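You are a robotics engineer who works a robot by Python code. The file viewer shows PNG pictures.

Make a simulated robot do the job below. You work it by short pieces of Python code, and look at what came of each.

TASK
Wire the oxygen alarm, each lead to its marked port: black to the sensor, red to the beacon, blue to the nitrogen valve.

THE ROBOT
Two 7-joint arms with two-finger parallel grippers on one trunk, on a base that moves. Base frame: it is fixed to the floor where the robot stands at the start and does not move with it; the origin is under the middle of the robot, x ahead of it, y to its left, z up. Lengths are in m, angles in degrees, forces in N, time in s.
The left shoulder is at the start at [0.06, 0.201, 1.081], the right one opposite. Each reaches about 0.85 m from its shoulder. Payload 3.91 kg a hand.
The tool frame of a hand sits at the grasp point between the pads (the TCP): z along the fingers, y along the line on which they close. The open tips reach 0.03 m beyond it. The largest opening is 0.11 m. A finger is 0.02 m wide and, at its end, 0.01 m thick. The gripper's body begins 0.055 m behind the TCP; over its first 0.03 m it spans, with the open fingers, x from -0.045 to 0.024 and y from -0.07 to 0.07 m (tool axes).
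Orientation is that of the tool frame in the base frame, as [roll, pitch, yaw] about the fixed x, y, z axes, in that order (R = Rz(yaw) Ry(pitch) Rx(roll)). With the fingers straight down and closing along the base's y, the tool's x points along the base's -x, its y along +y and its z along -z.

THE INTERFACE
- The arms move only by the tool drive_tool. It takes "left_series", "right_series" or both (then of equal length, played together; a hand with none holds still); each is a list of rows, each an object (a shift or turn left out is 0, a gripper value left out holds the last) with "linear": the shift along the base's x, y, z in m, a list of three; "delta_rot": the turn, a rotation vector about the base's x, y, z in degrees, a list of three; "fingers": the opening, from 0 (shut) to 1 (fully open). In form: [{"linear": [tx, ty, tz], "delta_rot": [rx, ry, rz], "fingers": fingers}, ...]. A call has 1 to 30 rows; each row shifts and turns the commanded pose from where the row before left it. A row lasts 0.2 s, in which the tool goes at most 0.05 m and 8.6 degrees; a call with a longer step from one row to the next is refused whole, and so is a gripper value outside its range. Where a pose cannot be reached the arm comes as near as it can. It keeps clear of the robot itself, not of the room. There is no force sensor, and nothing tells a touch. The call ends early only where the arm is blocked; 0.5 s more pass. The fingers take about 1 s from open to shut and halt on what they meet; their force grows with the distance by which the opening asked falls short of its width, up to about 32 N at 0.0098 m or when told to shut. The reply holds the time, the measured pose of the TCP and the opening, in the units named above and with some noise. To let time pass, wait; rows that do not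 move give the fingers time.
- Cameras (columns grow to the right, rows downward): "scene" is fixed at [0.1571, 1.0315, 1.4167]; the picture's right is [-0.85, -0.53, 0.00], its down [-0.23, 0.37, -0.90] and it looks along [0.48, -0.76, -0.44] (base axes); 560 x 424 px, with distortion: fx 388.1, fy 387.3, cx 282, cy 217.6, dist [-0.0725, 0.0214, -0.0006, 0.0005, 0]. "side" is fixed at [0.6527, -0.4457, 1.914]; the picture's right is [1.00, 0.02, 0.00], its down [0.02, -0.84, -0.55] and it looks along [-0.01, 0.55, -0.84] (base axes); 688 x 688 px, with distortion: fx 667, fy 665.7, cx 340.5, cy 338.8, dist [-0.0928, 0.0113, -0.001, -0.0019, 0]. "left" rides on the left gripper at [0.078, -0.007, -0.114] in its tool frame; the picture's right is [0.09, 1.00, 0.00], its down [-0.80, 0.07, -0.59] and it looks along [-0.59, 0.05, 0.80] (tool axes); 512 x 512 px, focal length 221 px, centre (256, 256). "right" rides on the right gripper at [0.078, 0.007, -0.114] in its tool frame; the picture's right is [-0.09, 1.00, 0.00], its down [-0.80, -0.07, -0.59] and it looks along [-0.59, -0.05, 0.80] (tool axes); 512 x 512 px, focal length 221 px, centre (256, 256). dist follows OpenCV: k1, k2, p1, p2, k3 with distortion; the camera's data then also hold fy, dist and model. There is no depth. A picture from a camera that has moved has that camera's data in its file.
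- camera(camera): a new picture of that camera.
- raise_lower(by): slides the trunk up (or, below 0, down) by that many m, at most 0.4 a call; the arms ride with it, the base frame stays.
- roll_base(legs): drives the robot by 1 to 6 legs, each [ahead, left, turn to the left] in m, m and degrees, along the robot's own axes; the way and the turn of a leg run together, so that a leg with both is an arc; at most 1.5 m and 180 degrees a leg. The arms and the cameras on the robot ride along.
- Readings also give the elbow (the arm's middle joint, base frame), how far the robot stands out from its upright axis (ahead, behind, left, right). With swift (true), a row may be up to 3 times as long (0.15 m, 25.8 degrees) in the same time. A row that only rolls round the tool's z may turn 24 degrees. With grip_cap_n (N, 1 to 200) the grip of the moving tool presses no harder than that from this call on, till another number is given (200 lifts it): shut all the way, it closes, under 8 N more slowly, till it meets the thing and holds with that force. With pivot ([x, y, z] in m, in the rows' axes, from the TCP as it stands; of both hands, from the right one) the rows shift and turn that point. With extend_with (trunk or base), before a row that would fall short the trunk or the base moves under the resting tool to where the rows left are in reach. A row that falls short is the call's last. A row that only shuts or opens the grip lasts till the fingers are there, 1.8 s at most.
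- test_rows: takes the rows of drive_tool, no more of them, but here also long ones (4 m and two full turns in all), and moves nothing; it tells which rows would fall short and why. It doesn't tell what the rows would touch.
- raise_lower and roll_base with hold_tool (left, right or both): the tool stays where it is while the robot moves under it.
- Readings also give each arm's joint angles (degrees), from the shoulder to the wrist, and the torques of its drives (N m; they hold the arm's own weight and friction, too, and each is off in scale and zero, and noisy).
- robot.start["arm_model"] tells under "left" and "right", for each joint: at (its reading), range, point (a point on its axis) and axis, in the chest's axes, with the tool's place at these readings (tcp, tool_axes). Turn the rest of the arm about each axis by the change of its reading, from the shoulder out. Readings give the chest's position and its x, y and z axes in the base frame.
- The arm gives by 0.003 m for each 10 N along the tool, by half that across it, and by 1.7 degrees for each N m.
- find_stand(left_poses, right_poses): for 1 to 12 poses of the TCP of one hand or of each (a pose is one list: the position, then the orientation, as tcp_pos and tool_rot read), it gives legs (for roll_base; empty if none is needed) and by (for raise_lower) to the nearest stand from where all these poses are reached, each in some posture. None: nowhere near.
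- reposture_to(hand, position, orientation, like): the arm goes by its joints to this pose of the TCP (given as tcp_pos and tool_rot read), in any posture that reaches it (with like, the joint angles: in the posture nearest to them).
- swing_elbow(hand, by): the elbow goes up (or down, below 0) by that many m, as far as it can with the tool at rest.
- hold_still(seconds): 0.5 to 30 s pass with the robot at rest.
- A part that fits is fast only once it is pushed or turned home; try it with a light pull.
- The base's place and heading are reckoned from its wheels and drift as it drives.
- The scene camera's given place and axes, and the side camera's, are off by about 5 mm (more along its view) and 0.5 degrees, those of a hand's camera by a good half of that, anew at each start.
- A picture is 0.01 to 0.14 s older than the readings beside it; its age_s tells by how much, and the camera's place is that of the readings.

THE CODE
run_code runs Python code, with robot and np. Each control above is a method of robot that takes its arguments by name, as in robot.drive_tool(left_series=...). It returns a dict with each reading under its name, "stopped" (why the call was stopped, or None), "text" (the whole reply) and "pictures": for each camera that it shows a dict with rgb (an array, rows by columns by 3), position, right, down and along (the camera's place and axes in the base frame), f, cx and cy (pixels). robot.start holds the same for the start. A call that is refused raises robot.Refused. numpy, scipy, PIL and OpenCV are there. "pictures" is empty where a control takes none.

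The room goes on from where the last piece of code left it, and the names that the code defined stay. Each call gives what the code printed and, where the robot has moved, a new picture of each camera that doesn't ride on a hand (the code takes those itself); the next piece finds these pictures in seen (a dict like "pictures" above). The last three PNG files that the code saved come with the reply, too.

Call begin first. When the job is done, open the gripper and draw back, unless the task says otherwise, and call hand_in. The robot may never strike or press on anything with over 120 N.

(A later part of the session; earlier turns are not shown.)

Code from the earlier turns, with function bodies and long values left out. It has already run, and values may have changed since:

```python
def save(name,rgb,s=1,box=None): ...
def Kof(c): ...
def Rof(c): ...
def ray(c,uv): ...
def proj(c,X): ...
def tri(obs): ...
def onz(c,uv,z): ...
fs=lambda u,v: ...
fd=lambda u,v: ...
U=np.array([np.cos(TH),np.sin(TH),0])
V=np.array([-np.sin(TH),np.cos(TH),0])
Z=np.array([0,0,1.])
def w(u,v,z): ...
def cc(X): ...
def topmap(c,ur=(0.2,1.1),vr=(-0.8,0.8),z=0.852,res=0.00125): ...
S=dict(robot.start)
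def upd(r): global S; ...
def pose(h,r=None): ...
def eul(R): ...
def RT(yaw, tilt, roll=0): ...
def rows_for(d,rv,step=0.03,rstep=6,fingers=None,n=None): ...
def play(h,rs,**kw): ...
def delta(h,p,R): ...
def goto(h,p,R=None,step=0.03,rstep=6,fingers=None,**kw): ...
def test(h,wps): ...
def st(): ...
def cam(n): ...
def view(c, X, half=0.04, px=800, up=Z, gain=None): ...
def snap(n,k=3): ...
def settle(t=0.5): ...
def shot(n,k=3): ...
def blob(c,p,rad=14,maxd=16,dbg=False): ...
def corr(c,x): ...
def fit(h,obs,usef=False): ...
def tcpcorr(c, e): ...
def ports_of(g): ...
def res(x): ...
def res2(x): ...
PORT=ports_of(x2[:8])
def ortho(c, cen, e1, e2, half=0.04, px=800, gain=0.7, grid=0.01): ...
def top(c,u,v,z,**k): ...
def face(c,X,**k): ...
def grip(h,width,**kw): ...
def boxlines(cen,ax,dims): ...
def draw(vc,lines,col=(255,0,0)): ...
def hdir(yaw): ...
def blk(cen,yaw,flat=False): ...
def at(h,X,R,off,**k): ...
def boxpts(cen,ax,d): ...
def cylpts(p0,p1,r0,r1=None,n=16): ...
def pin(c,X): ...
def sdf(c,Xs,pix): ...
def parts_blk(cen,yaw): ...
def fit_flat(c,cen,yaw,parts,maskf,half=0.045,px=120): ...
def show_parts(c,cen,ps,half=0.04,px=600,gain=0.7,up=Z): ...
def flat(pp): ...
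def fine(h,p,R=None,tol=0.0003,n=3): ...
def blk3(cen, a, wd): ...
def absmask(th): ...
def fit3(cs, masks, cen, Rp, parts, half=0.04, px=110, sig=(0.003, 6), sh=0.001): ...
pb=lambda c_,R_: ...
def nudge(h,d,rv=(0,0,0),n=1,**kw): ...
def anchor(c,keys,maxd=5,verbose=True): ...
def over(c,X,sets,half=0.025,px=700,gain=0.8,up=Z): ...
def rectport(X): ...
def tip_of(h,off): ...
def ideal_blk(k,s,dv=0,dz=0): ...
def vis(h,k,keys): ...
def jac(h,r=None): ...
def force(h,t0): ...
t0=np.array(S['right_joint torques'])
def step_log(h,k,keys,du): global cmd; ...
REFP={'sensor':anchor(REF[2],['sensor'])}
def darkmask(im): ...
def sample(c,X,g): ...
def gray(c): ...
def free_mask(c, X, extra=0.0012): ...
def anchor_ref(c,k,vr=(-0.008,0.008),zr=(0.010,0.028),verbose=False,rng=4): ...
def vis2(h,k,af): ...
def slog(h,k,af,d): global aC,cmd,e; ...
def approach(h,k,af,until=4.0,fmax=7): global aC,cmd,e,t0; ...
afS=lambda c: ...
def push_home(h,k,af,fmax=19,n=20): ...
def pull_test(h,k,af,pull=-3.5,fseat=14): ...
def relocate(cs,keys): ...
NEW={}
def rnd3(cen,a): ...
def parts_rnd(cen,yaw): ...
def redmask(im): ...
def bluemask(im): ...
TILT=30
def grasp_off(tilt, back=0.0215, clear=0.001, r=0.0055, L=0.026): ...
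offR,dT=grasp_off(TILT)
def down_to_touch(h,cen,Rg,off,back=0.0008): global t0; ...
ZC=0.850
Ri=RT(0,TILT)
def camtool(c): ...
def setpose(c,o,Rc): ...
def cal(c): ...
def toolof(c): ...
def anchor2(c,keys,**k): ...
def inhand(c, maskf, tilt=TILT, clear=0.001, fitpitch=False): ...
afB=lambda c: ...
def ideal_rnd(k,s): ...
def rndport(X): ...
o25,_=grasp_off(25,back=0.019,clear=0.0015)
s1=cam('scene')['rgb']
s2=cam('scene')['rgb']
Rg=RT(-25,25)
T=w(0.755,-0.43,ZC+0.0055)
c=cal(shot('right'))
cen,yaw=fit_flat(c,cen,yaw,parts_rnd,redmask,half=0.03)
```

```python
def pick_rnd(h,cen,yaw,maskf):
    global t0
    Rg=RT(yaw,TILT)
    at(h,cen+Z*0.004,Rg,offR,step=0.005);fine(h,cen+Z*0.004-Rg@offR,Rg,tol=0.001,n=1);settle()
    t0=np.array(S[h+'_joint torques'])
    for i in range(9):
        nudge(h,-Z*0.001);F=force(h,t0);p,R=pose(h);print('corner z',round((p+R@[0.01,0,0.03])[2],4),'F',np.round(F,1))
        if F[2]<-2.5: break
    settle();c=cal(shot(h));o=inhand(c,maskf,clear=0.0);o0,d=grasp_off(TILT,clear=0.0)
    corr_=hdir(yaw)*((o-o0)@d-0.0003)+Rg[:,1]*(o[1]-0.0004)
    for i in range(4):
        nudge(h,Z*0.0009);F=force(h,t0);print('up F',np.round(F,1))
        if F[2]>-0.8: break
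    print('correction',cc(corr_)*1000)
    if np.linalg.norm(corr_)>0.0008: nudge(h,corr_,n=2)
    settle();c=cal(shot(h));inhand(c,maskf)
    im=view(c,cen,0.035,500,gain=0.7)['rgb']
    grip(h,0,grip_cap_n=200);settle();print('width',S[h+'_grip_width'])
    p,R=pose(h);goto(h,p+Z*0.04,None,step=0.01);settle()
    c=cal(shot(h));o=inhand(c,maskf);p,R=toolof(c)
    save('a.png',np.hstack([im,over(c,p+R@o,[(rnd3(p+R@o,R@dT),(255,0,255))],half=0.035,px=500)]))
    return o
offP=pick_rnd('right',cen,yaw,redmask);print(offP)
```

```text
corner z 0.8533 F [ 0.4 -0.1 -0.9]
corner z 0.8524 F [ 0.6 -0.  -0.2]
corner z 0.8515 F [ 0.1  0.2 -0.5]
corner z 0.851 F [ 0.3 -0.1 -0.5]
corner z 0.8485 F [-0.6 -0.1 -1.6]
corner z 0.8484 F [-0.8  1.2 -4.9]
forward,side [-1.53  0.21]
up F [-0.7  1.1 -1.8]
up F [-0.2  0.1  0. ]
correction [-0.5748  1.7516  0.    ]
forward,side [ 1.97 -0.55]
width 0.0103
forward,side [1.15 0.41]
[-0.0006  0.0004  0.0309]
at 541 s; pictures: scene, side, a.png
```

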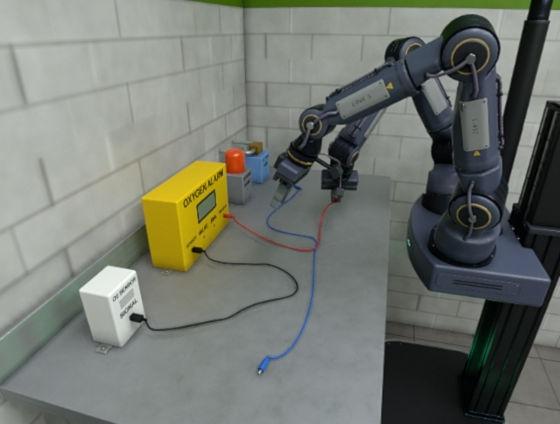

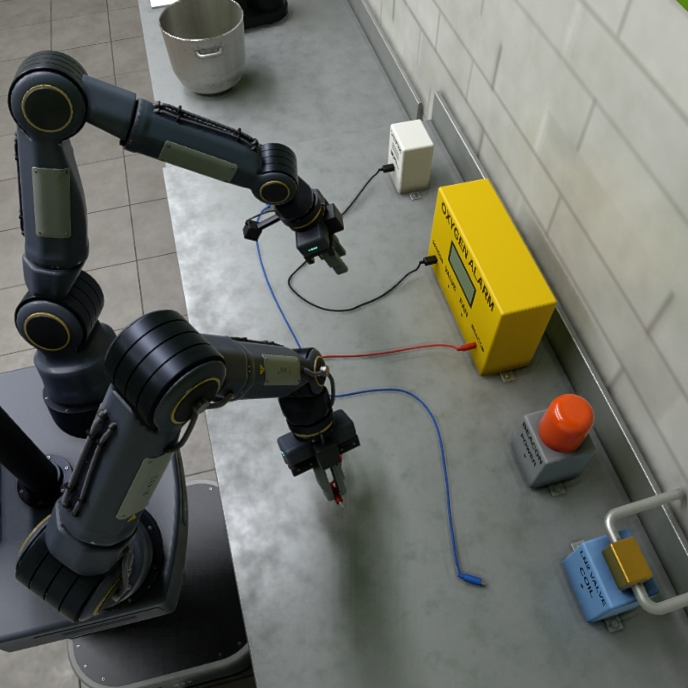

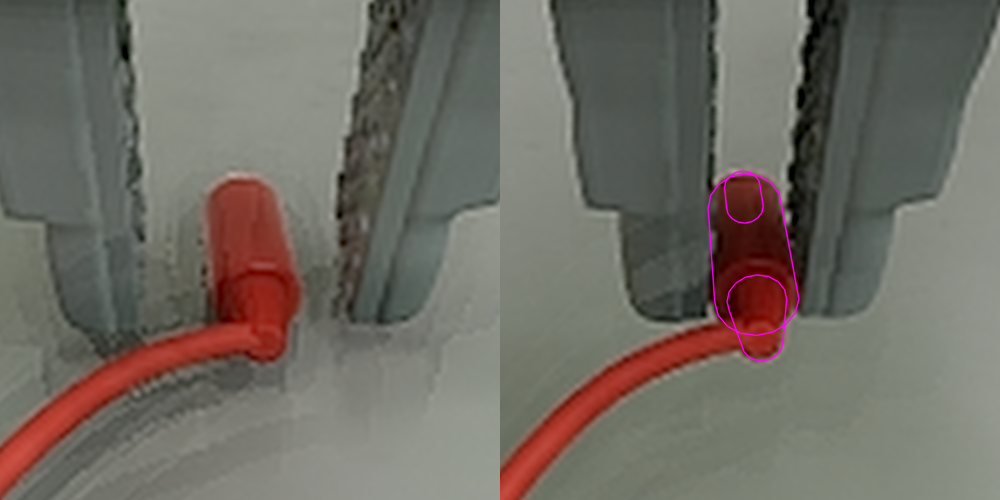

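```python
offTip=offP+dT*0.022
at('right',w(0.70,-0.28,0.92),RT(-35,TILT),offTip,step=0.015,rstep=4)
at('right',w(0.82,-0.275,0.91),Ri,offTip,step=0.015,rstep=4)
at('right',PORT['beacon']-U*0.02,Ri,offTip,step=0.01);settle()
goto('left',w(0.75,-0.10,0.99),RT(-45,38),fingers=0.07/0.11)
goto('left',w(0.815,-0.18,0.92),RT(-60,42),step=0.015);settle()
afb=lambda c,**k:anchor_ref(c,'beacon',**k)
aR=afb(cal(shot('right')),verbose=True);aL=anchor(cal(shot('left')),['beacon'],maxd=7)
offP=inhand(aR,redmask);offTip=offP+dT*0.022
p,R=toolof(aR);sets=[(rndport(PORT['beacon']),(0,255,255)),(rnd3(p+R@offP,R@dT),(255,0,255))]
save('a.png',np.hstack([over(c_,p+R@offP+U*0.012,sets,half=0.035) for c_ in(aR,aL)]));print(cc(p+R@offTip-PORT['beacon'])*1000);st()
```

```text
anchor_ref [0.5  0.11] ncc 0.929 1072
anchor left ['beacon'] shift [ 0.753   0.7812 -0.7538] res [ 0.03 -0.02]
forward,side [1.17 0.55]
[-19.5443  -0.8098  -0.7761]
left uvz [ 0.8142 -0.1807  0.9185] z [ 0.323  -0.5816 -0.7466] y [ 0.8692  0.4944 -0.0091] grip 0.0707 q [-1.0, 64.9, 23.6, 70.0, -16.2, 25.7, -43.1] elbow [0.5364 0.1188 1.2128]
right uvz [ 0.8446 -0.2775  0.919 ] z [ 0.5015  0.0035 -0.8652] y [-0.007  1.    -0.   ] grip 0.0103 q [-2.4, 53.7, 6.0, 76.5, -54.5, 30.5, 42.4] elbow [ 0.5041 -0.3838  1.2745]
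t 553.7 base [0.1961, -0.0699, 16.9] trunk [-0.525, 0.065] out [0.698, 0.287, 0.324, 0.33]
at 554 s; pictures: scene, side, a.png
```

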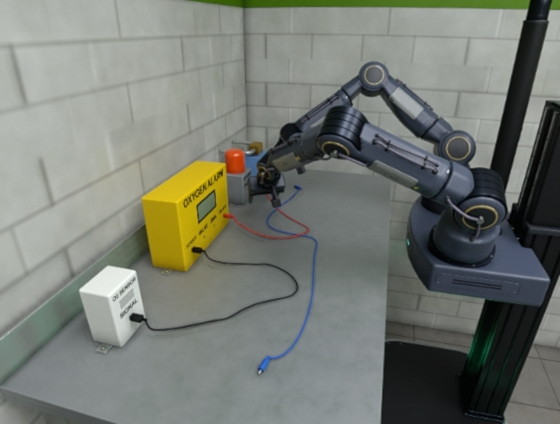

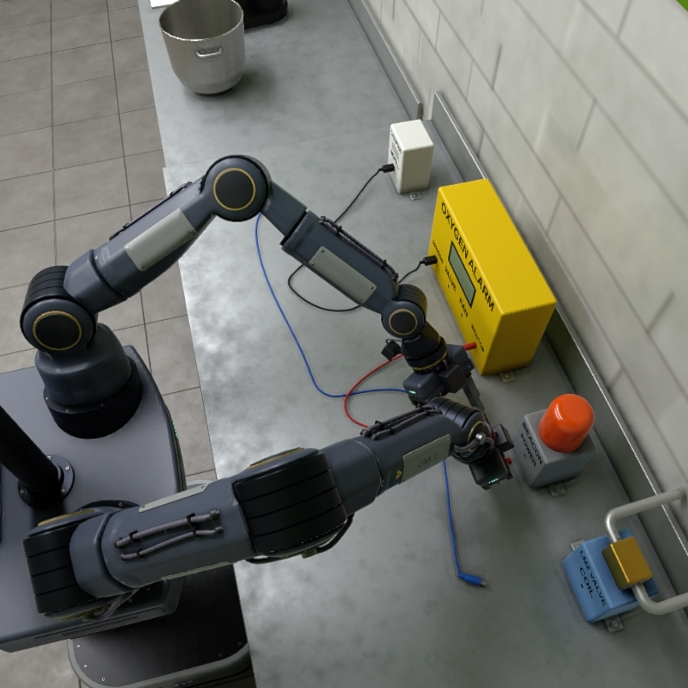

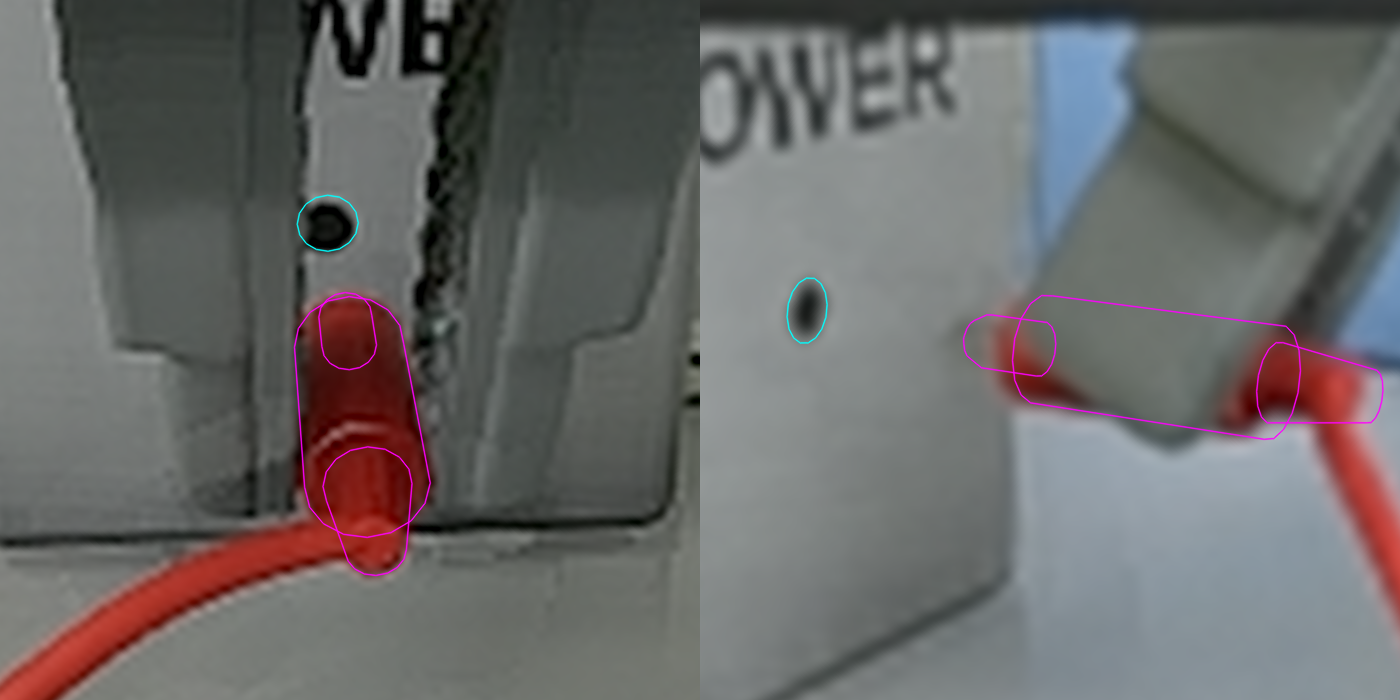

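```python
tipC=(p+R@offTip+U*0.001+V*0.0003+Z*0.0001-aR['position'])@Rof(aR)
e,aC=vis2('right','beacon',afb);print(e)
nudge('right',w(-e[0]-8,-e[1],-e[2])*0.001,n=4);settle()
approach('right','beacon',afb,until=3.0,fmax=7)
if e[0]>3: d=push_home('right','beacon',afb,fmax=18,n=14)
inhand(aC,redmask)
aL=cal(shot('left'))
sets=[(rndport(PORT['beacon']),(0,255,255)),(ideal_rnd('beacon',-0.009),(255,0,255))]
save('a.png',np.hstack([over(c_,PORT['beacon']-U*0.014,sets) for c_ in(aC,aL)]))
```

```text
[-18.5445  -0.5101  -0.6765]
cmd -6.4 vis [-7.59  0.23  0.23] F [-0.3 -0.2  0.5] ncc 0.93
cmd -5.2 vis [-5.14 -0.12 -0.56] F [-0.6  0.1  0.6] ncc 0.92
cmd -4.0 vis [-5.37 -0.28  0.21] F [-0.5 -0.2  0.8] ncc 0.91
cmd -2.8 vis [-3.78  0.55 -0.31] F [-0.4 -0.1  0.7] ncc 0.92
cmd -1.6 vis [-2.04  0.26 -0.52] F [-0.3  0.1  0.5] ncc 0.93
cmd -0.4 vis [-1.25 -0.85  0.04] F [-0.4 -0.1  0.9] ncc 0.95
cmd -0.2 vis [-0.53  0.1   0.08] F [-0.1 -0.5  0.5] ncc 0.93
cmd 1.0 vis [-0.    0.09 -0.02] F [ 1.1 -0.7  0.9] ncc 0.93
cmd 2.2 vis [ 1.39  0.06 -0.02] F [ 3.  -0.2  1. ] ncc 0.93
cmd 3.4 vis [ 2.17  0.14 -0.1 ] F [ 4.3 -0.2  0.8] ncc 0.93
cmd 4.6 vis [2.65 0.13 0.13] F [5.4 0.1 0.5] ncc 0.94
cmd 5.8 vis [ 4.19  0.12 -0.05] F [ 7.6 -0.3 -0.2] ncc 0.95
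cmd 7.0 vis [ 4.5   0.09 -0.  ] F [ 8.2 -0.2 -0.1] ncc 0.95
cmd 8.2 vis [4.22 0.15 0.28] F [ 9.9  0.  -0.3] ncc 0.95
cmd 9.4 vis [4.52 0.15 0.23] F [10.8  0.2 -0.6] ncc 0.95
cmd 10.6 vis [6.29 0.27 0.29] F [ 8.7  0.3 -0.3] ncc 0.94
cmd 11.8 vis [ 7.96  0.18 -0.05] F [ 8.8  0.3 -0.4] ncc 0.92
cmd 13.0 vis [8.5  0.2  0.02] F [8.7 0.2 0.1] ncc 0.92
cmd 14.2 vis [8.41 0.21 0.08] F [12.1 -0.8 -0.2] ncc 0.92
cmd 15.4 vis [8.22 0.25 0.16] F [14.4 -1.1 -0.4] ncc 0.92
cmd 16.6 vis [ 8.96  0.24 -0.07] F [17.1 -0.8 -1. ] ncc 0.92
cmd 17.8 vis [ 8.95  0.37 -0.06] F [22.2 -0.9 -2. ] ncc 0.91
forward,side [0.85 0.57]
at 577 s; pictures: scene, side, a.png
```

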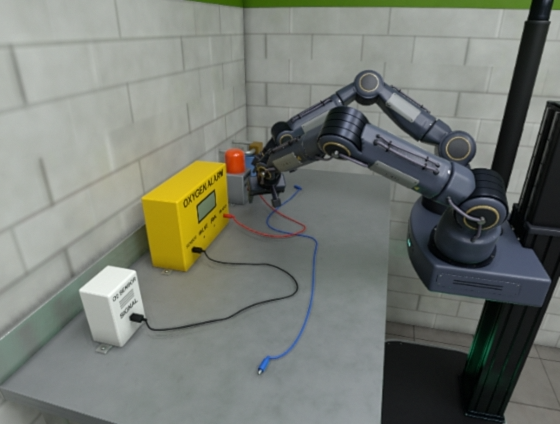

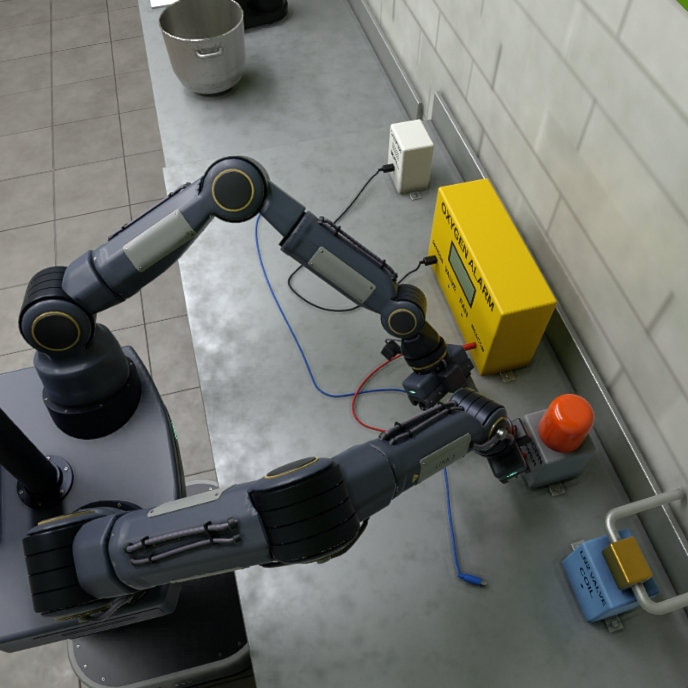

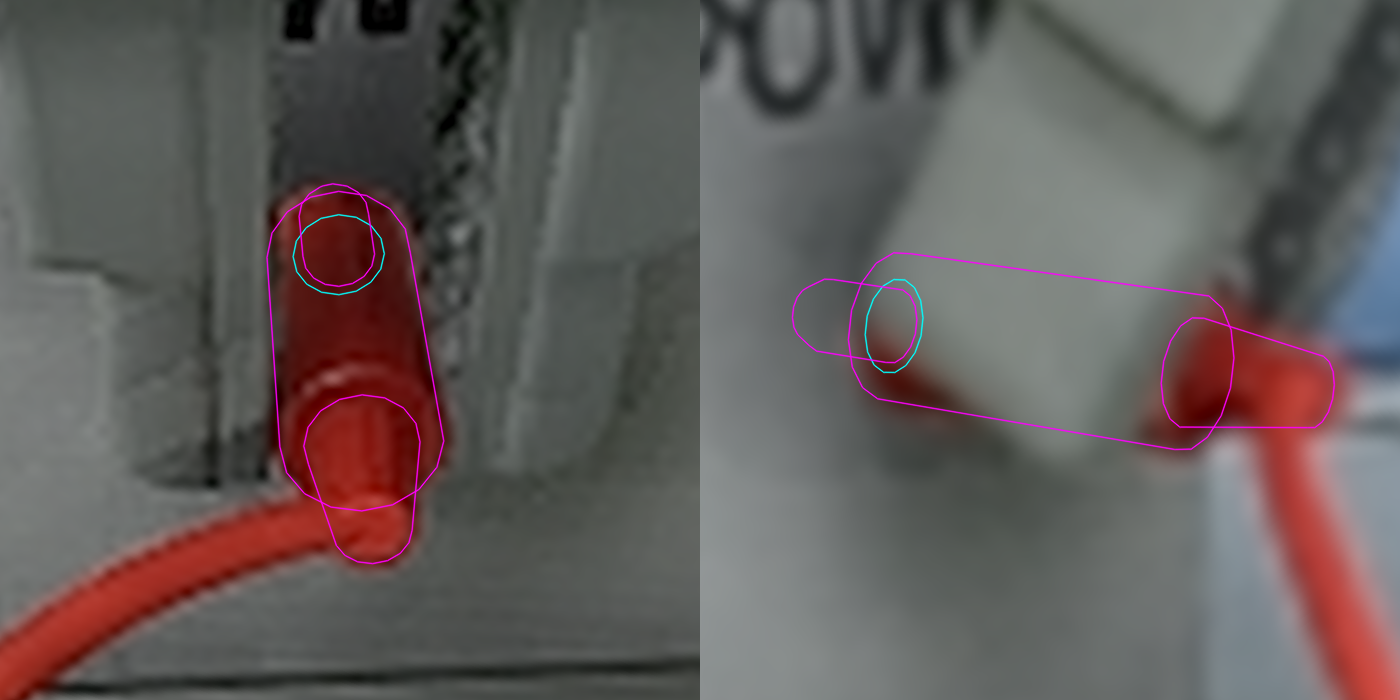

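```python
pull_test('right','beacon',afb)
grip('right',0.026);p,R=pose('right');goto('right',p+w(-0.012,0,0.03),None,step=0.008);settle()
aR2=afb(cal(shot('right')),vr=(-0.012,0.012),verbose=True);aL=cal(shot('left'))
sets=[(ideal_rnd('beacon',-0.009)[:2],(255,0,255))]
save('a.png',np.hstack([over(c_,PORT['beacon']-U*0.012,sets,px=600) for c_ in(aR2,aL)]))
goto('left',w(0.76,-0.11,0.99),RT(-45,35));goto('left',w(0.70,0.05,1.05),RT(-10,25))
goto('right',w(0.79,-0.32,0.99),RT(0,28))
RV=[]
for (u,v,z,yw,tl) in [(0.80,-0.42,0.96,-25,35),(0.82,-0.49,0.98,0,30),(0.845,-0.498,0.92,0,30)]:
    goto('right',w(u,v,z),RT(yw,tl),fingers=1);settle();RV.append(cal(shot('right')))
relocate(RV,['valve']);st()
save('b.png',np.hstack([face(c_,NEW['valve']+Z*0.015,half=0.07,px=500,gain=1) for c_ in RV]))
```

```text
cmd 14.3 vis [ 9.25  0.34 -0.26] F [12.8 -1.3  0.1] ncc 0.91
cmd 13.3 vis [8.39 0.45 0.12] F [ 8.9 -0.2  0.3] ncc 0.91
cmd 12.3 vis [8.72 0.41 0.02] F [ 6.1 -0.1  0.6] ncc 0.92
cmd 11.3 vis [8.31 0.45 0.16] F [ 3.5 -0.8  0.9] ncc 0.92
cmd 10.3 vis [ 9.02  0.38 -0.09] F [ 0.1 -1.1  1.6] ncc 0.92
cmd 9.3 vis [8.55 0.42 0.09] F [-2.6 -1.8  2. ] ncc 0.92
cmd 8.3 vis [8.58 0.4  0.09] F [-2.7 -2.   2.1] ncc 0.92
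cmd 7.3 vis [8.68 0.34 0.06] F [-8.2 -1.6  3.4] ncc 0.92
pulled: moved 0.27 at -8.195655846412249
cmd 9.3 vis [8.6  0.37 0.09] F [-3.2 -1.9  2.1] ncc 0.92
cmd 11.3 vis [8.45 0.38 0.12] F [ 2.1 -0.9  0.6] ncc 0.92
cmd 13.3 vis [ 8.75  0.38 -0.1 ] F [ 7.7 -1.   0. ] ncc 0.91
cmd 15.3 vis [8.47 0.37 0.01] F [13.6 -1.7 -0.5] ncc 0.91
cmd 17.3 vis [8.35 0.41 0.12] F [16.4 -1.5 -0.8] ncc 0.9
reseated -0.6
cmd 15.8 vis [8.37 0.38 0.06] F [14.  -1.7 -0.1] ncc 0.91
cmd 14.3 vis [8.44 0.37 0.07] F [10.9 -0.6 -0.1] ncc 0.9
cmd 12.8 vis [8.16 0.4  0.18] F [ 8.3 -0.8  0.1] ncc 0.91
cmd 11.3 vis [8.39 0.41 0.16] F [ 2.5 -0.7  0.9] ncc 0.92
anchor_ref [-0.15 -0.69] ncc 0.953 4697
valve 3 [ 0.9    -0.4957  0.8941] [-3.6  2.9  1.5] [0.0006, 0.0008, 0.0005]
left uvz [0.6996 0.0479 1.0512] z [ 0.4131 -0.073  -0.9078] y [0.1808 0.9835 0.0032] grip 0.0707 q [-22.8, 22.5, -16.5, 101.1, -19.6, 36.0, 7.7] elbow [0.3502 0.1371 1.3909]
right uvz [ 0.8448 -0.4984  0.9195] z [ 0.5015 -0.0009 -0.8652] y [ 0.0017  1.     -0.    ] grip 0.109 q [27.5, 50.8, 20.0, 68.3, -42.9, 32.9, 5.6] elbow [ 0.4626 -0.5129  1.2392]
t 604.7 base [0.1961, -0.0699, 16.9] trunk [-0.525, 0.065] out [0.699, 0.287, 0.322, 0.462]
at 605 s; pictures: scene, side, a.png, b.png
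```

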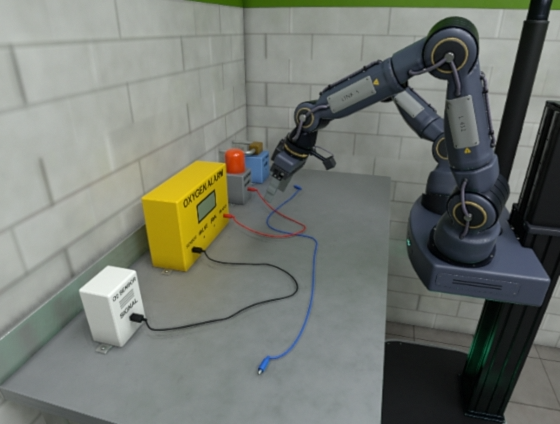

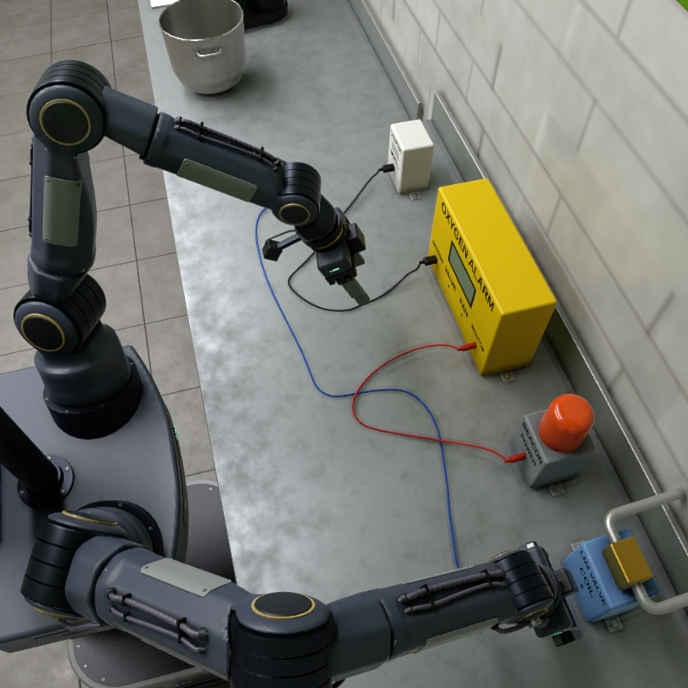

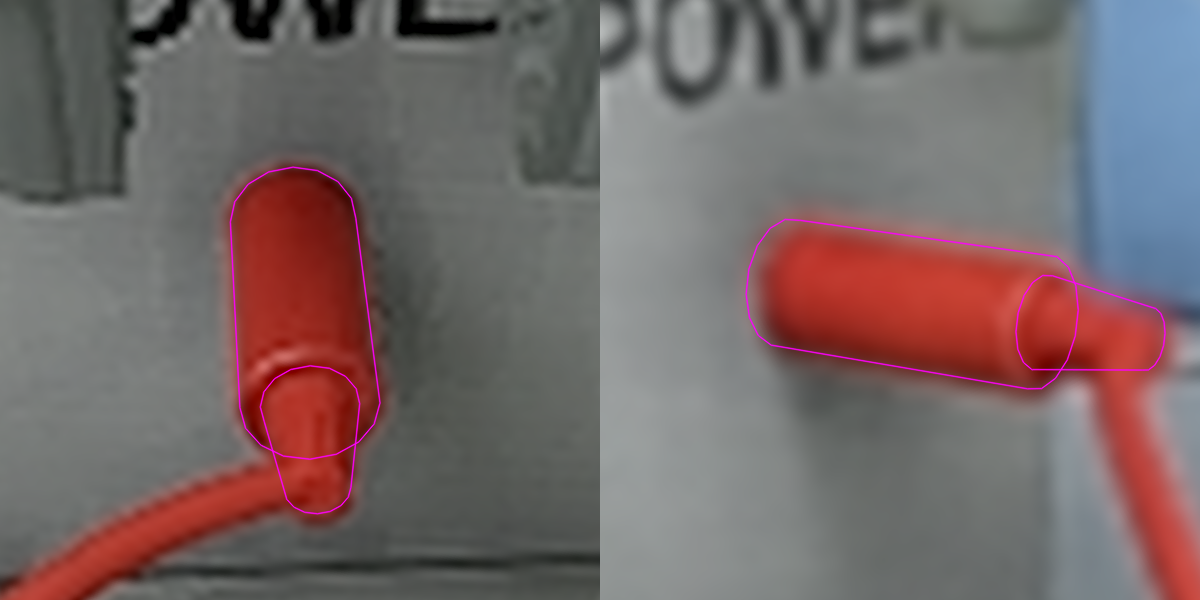

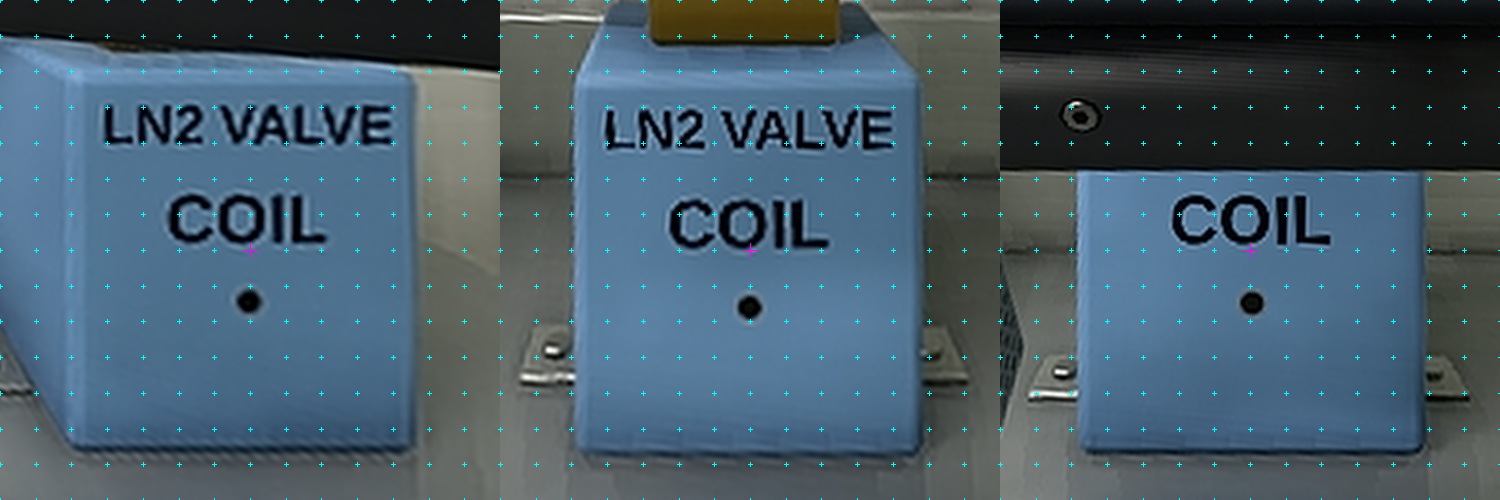

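```python
PORT['valve']=w(0.9008,-0.496,0.8938);REFP['valve']=anchor(RV[2],['valve'])
goto('right',w(0.78,-0.46,0.97),RT(-15,28),fingers=0.026/0.11)
cen=w(0.752,-0.432,ZC+0.0055);yaw=-38
at('right',cen+Z*0.035,RT(yaw,TILT),offR);settle()
c=cal(shot('right'));cen,yaw=fit_flat(c,cen,yaw,parts_rnd,bluemask,half=0.035);print(cc(cen),yaw)
m=bluemask(view(c,cen,0.04,600)['rgb'].astype(float))
save('a.png',np.hstack([show_parts(c,cen,flat(parts_rnd(cen,yaw)),half=0.04,px=600),np.dstack([m*255]*3)]));st()
```

```text
anchor right ['valve'] shift [-0.0466  0.1968 -0.1225] res [ 0. -0.]
[ 0.7539 -0.4319  0.8555] -34.79472016304811
left uvz [0.6996 0.0483 1.051 ] z [ 0.4131 -0.073  -0.9078] y [0.1808 0.9835 0.0032] grip 0.0707 q [-22.7, 22.6, -16.5, 101.2, -19.6, 35.9, 7.7] elbow [0.3509 0.1362 1.3914]
right uvz [ 0.7424 -0.4239  0.9174] z [ 0.3884 -0.3101 -0.8677] y [ 0.6156  0.788  -0.0061] grip 0.0262 q [-5.9, 41.3, -13.1, 96.9, -64.3, 29.6, 85.7] elbow [ 0.4497 -0.3922  1.3257]
t 607.8 base [0.1961, -0.0699, 16.9] trunk [-0.525, 0.065] out [0.604, 0.287, 0.322, 0.339]
at 608 s; pictures: scene, side, a.png
```

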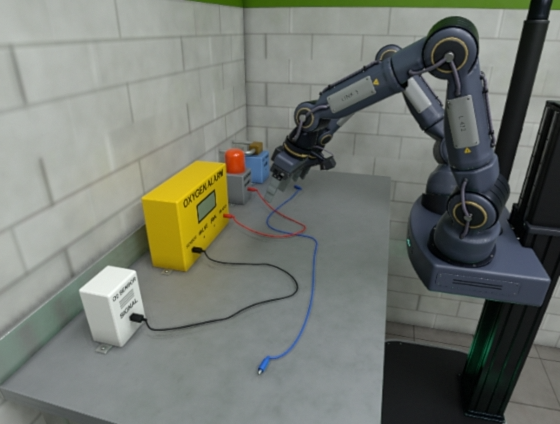

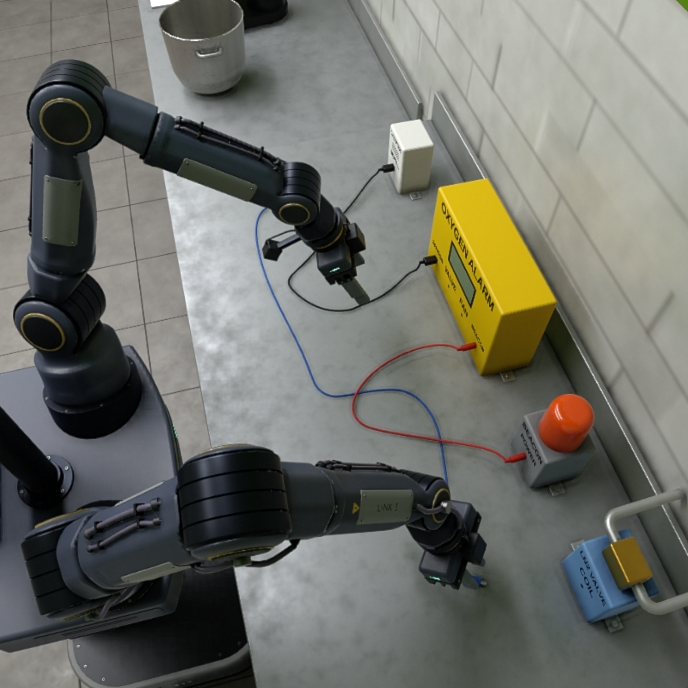

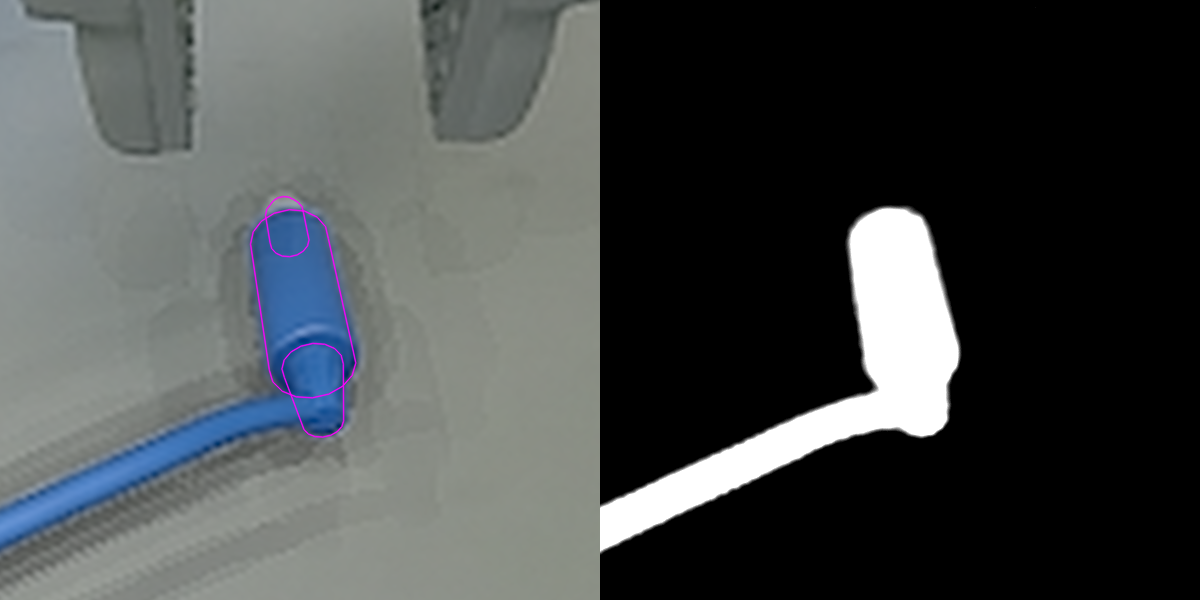

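```python
offP=pick_rnd('right',cen,yaw,bluemask);print(offP);offTip=offP+dT*0.022
at('right',w(0.83,-0.48,0.90),Ri,offTip,step=0.012,rstep=4)
at('right',PORT['valve']-U*0.02,Ri,offTip,step=0.01);settle()
r=test('left',[(w(0.74,-0.25,1.0),RT(-45,38)),(w(0.795,-0.39,0.925),RT(-55,42))]);st()
```

```text
corner z 0.8538 F [ 2.  -0.7 -2.2]
corner z 0.8514 F [ 2.3 -0.9 -2. ]
corner z 0.8497 F [ 0.5 -0.1 -0.9]
corner z 0.85 F [ 2.  -0.9 -2. ]
corner z 0.8496 F [ 1.3  1.  -7. ]
forward,side [0.48 0.72]
up F [-1.3  1.9 -2.1]
up F [0.3 0.  0.1]
correction [0.3304 0.1554 0.    ]
forward,side [-0.12  0.72]
width 0.0105
forward,side [-0.48  0.67]
[0.0008 0.0007 0.0301]
every row is in reach
left uvz [0.6996 0.0479 1.0512] z [ 0.4131 -0.073  -0.9078] y [0.1808 0.9835 0.0032] grip 0.0707 q [-22.8, 22.6, -16.5, 101.2, -19.6, 35.9, 7.8] elbow [0.3509 0.1362 1.3914]
right uvz [ 0.8452 -0.4973  0.9208] z [ 0.497   0.0026 -0.8678] y [-0.0026  1.      0.0015] grip 0.0105 q [28.9, 51.2, 22.9, 68.0, -45.4, 34.5, 6.4] elbow [ 0.46   -0.5201  1.2328]
t 623.8 base [0.1961, -0.0699, 16.9] trunk [-0.525, 0.065] out [0.699, 0.287, 0.322, 0.468]
at 624 s; pictures: scene, side, a.png
```

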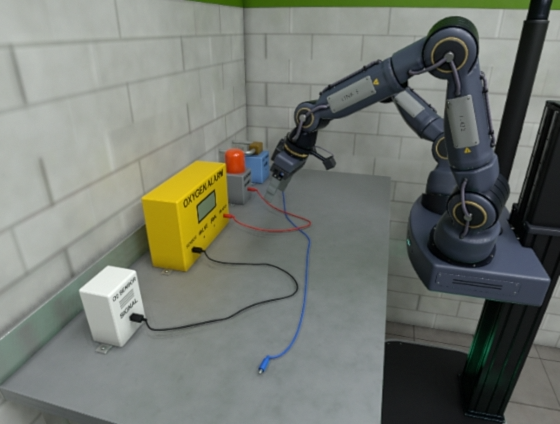

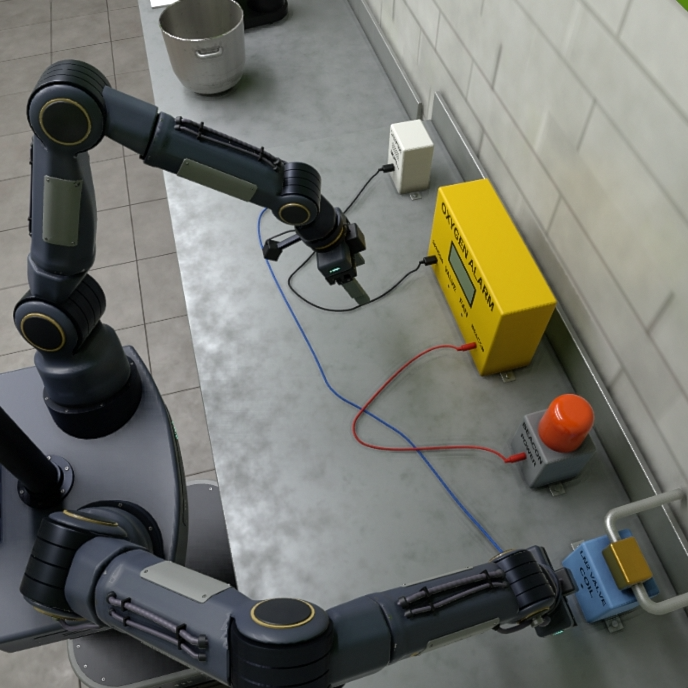

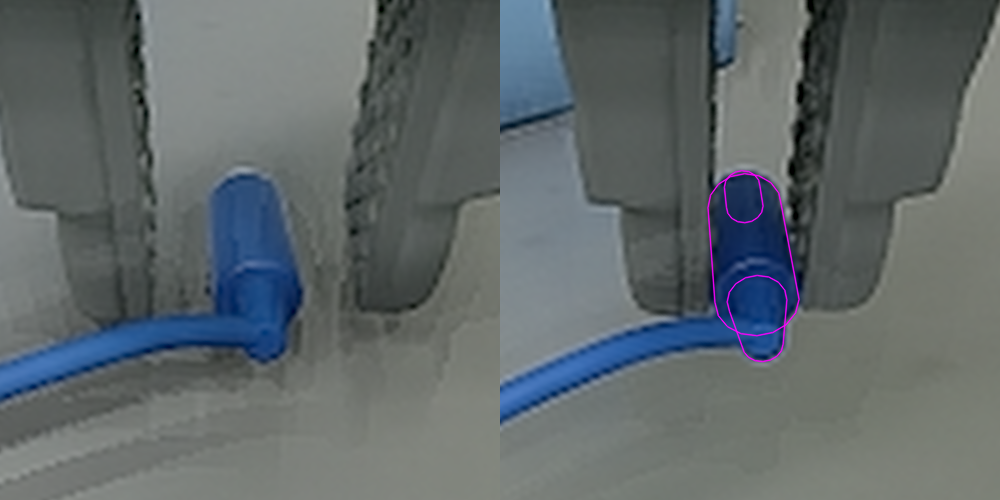

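```python
goto('left',w(0.74,-0.25,1.0),RT(-45,38))
goto('left',w(0.795,-0.39,0.928),RT(-55,42),step=0.015);settle()
afv=lambda c,**k:anchor_ref(c,'valve',**k)
aR=afv(cal(shot('right')),verbose=True);aL=anchor(cal(shot('left')),['valve'],maxd=7)
p,R=toolof(aR);sets=[(rndport(PORT['valve']),(0,255,255)),(rnd3(p+R@offP,R@dT),(255,0,255))]
save('a.png',np.hstack([over(c_,p+R@offP+U*0.012,sets,half=0.035) for c_ in(aR,aL)]));print(cc(p+R@offTip-PORT['valve'])*1000);st()
```

```text
goto residual left [-0.0019 -0.0022  0.0012] [ 0.0469  0.0883 -0.3   ]
anchor_ref [-0.94  0.05] ncc 0.962 1367
anchor left ['valve'] shift [ 0.1509  0.3896 -0.7838] res [ 0.01 -0.02]
[-19.0771  -1.1303   0.5867]
left uvz [ 0.7957 -0.3908  0.9294] z [ 0.3777 -0.5476 -0.7466] y [ 0.8215  0.5702 -0.0026] grip 0.0707 q [-29.9, 80.0, 12.1, 45.7, -20.5, 28.1, -14.2] elbow [ 0.52   -0.0586  1.1918]
right uvz [ 0.8452 -0.4978  0.9206] z [ 0.497   0.0026 -0.8678] y [-0.0026  1.      0.0015] grip 0.0105 q [28.8, 51.1, 22.8, 68.2, -45.4, 34.5, 6.6] elbow [ 0.464  -0.5175  1.2371]
t 630.3 base [0.1961, -0.0699, 16.9] trunk [-0.525, 0.065] out [0.699, 0.287, 0.295, 0.469]
at 630 s; pictures: scene, side, a.png
```

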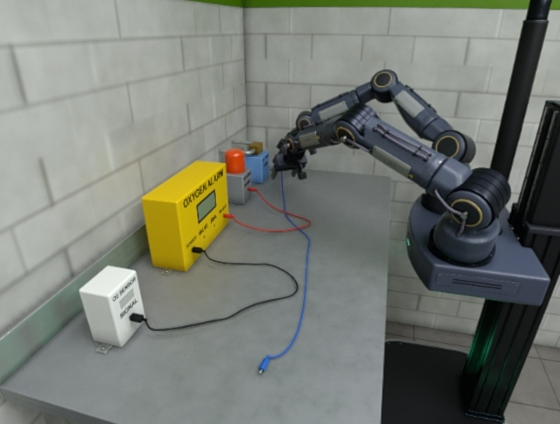

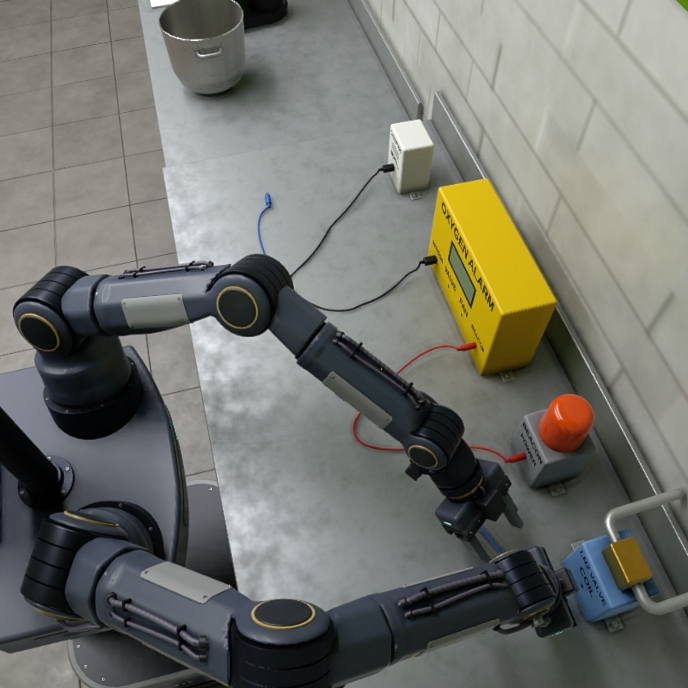

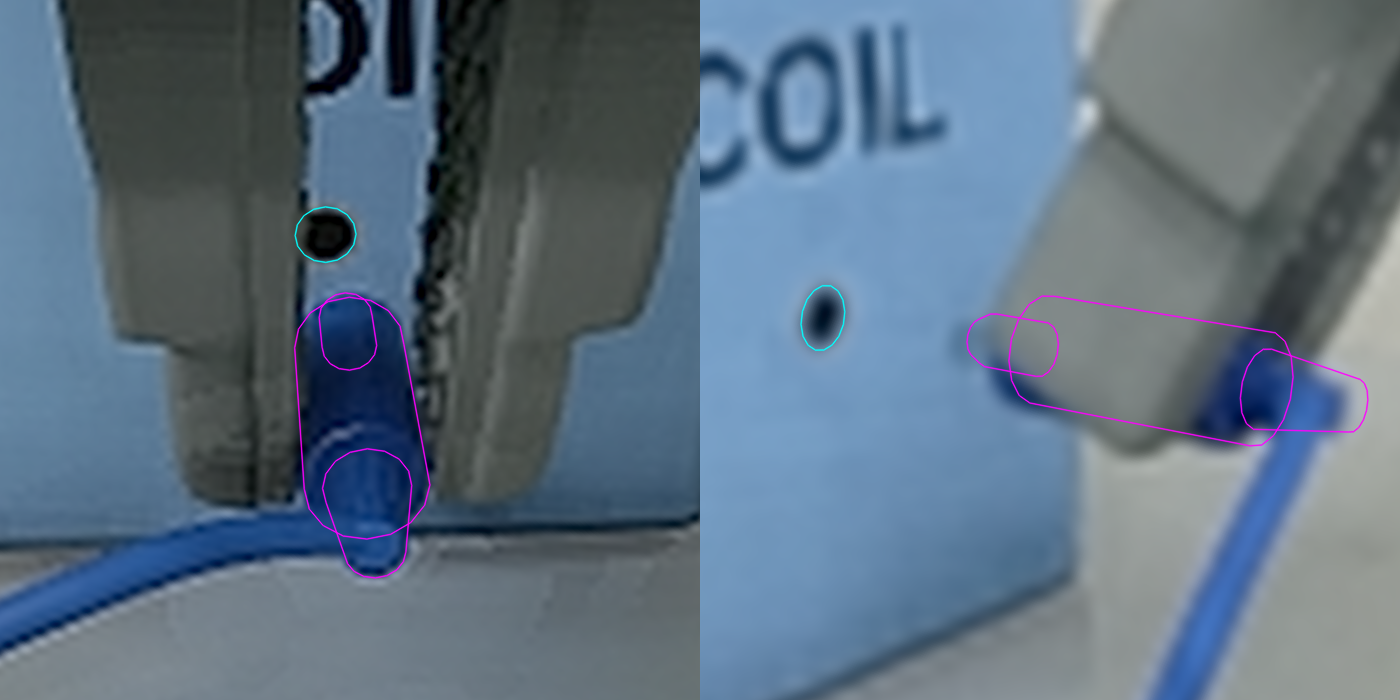

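```python
tipC=(p+R@offTip+U*0.0015+V*0.0001-Z*0.0006-aR['position'])@Rof(aR)
e,aC=vis2('right','valve',afv);print(e)
nudge('right',w(-e[0]-8,-e[1],-e[2])*0.001,n=4);settle()
approach('right','valve',afv,until=3.0,fmax=7)
if e[0]>2.5: d=push_home('right','valve',afv,fmax=18,n=14)
aL=cal(shot('left'))
sets=[(rndport(PORT['valve']),(0,255,255)),(ideal_rnd('valve',-0.009),(255,0,255))]
save('a.png',np.hstack([over(c_,PORT['valve']-U*0.014,sets) for c_ in(aC,aL)]))
```

```text
[-17.5777  -1.0307  -0.0146]
cmd -6.9 vis [-6.97  0.23  0.61] F [-0.4  0.1  0.2] ncc 0.96
cmd -5.7 vis [-5.59  0.22  0.02] F [-0.3 -0.   0.4] ncc 0.95
cmd -4.5 vis [-4.55  0.29 -0.47] F [-0.5 -0.   0.5] ncc 0.96
cmd -3.3 vis [-3.97  0.38  0.24] F [-0.4  0.1  0.1] ncc 0.97
cmd -2.1 vis [-2.21  0.23  0.43] F [-0.4  0.1  0.4] ncc 0.97
cmd -0.9 vis [-0.19 -0.81 -0.36] F [-0.8  0.1  0.9] ncc 0.97
cmd -0.7 vis [-0.87  0.16  0.11] F [ 0.1  0.1 -0.7] ncc 0.97
cmd 0.5 vis [-0.04  0.11  0.01] F [ 0.4  0.1 -0.5] ncc 0.96
cmd 1.7 vis [-0.41  0.18  0.59] F [ 2.2  0.5 -0.9] ncc 0.96
cmd 2.9 vis [ 2.06  0.08 -0.25] F [ 3.2  0.4 -0.7] ncc 0.96
cmd 4.1 vis [2.28 0.06 0.36] F [ 5.1 -1.2 -0.9] ncc 0.96
cmd 5.3 vis [3.2  0.05 0.06] F [ 6.5 -1.4 -1.1] ncc 0.95
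cmd 6.5 vis [3.33 0.04 0.09] F [ 7.4 -1.3 -1.4] ncc 0.95
cmd 7.7 vis [3.73 0.13 0.32] F [ 9.7 -0.7 -1.5] ncc 0.96
cmd 8.9 vis [ 5.14  0.1  -0.16] F [11.7 -0.6 -1.9] ncc 0.97
cmd 10.1 vis [ 7.17  0.09 -0.03] F [ 8.7 -0.6 -1.2] ncc 0.95
cmd 11.3 vis [ 7.97  0.11 -0.11] F [ 8.6 -0.7 -1.2] ncc 0.94
cmd 12.5 vis [ 9.05  0.07 -0.11] F [ 9.3 -0.4 -1.8] ncc 0.92
cmd 13.7 vis [ 9.07  0.09 -0.14] F [10.7 -0.5 -1.9] ncc 0.91
cmd 14.9 vis [ 9.04  0.13 -0.22] F [16.3 -1.8 -2.7] ncc 0.9
cmd 16.1 vis [ 9.1   0.18 -0.48] F [19.2 -2.  -2.8] ncc 0.89
at 654 s; pictures: scene, side, a.png
```

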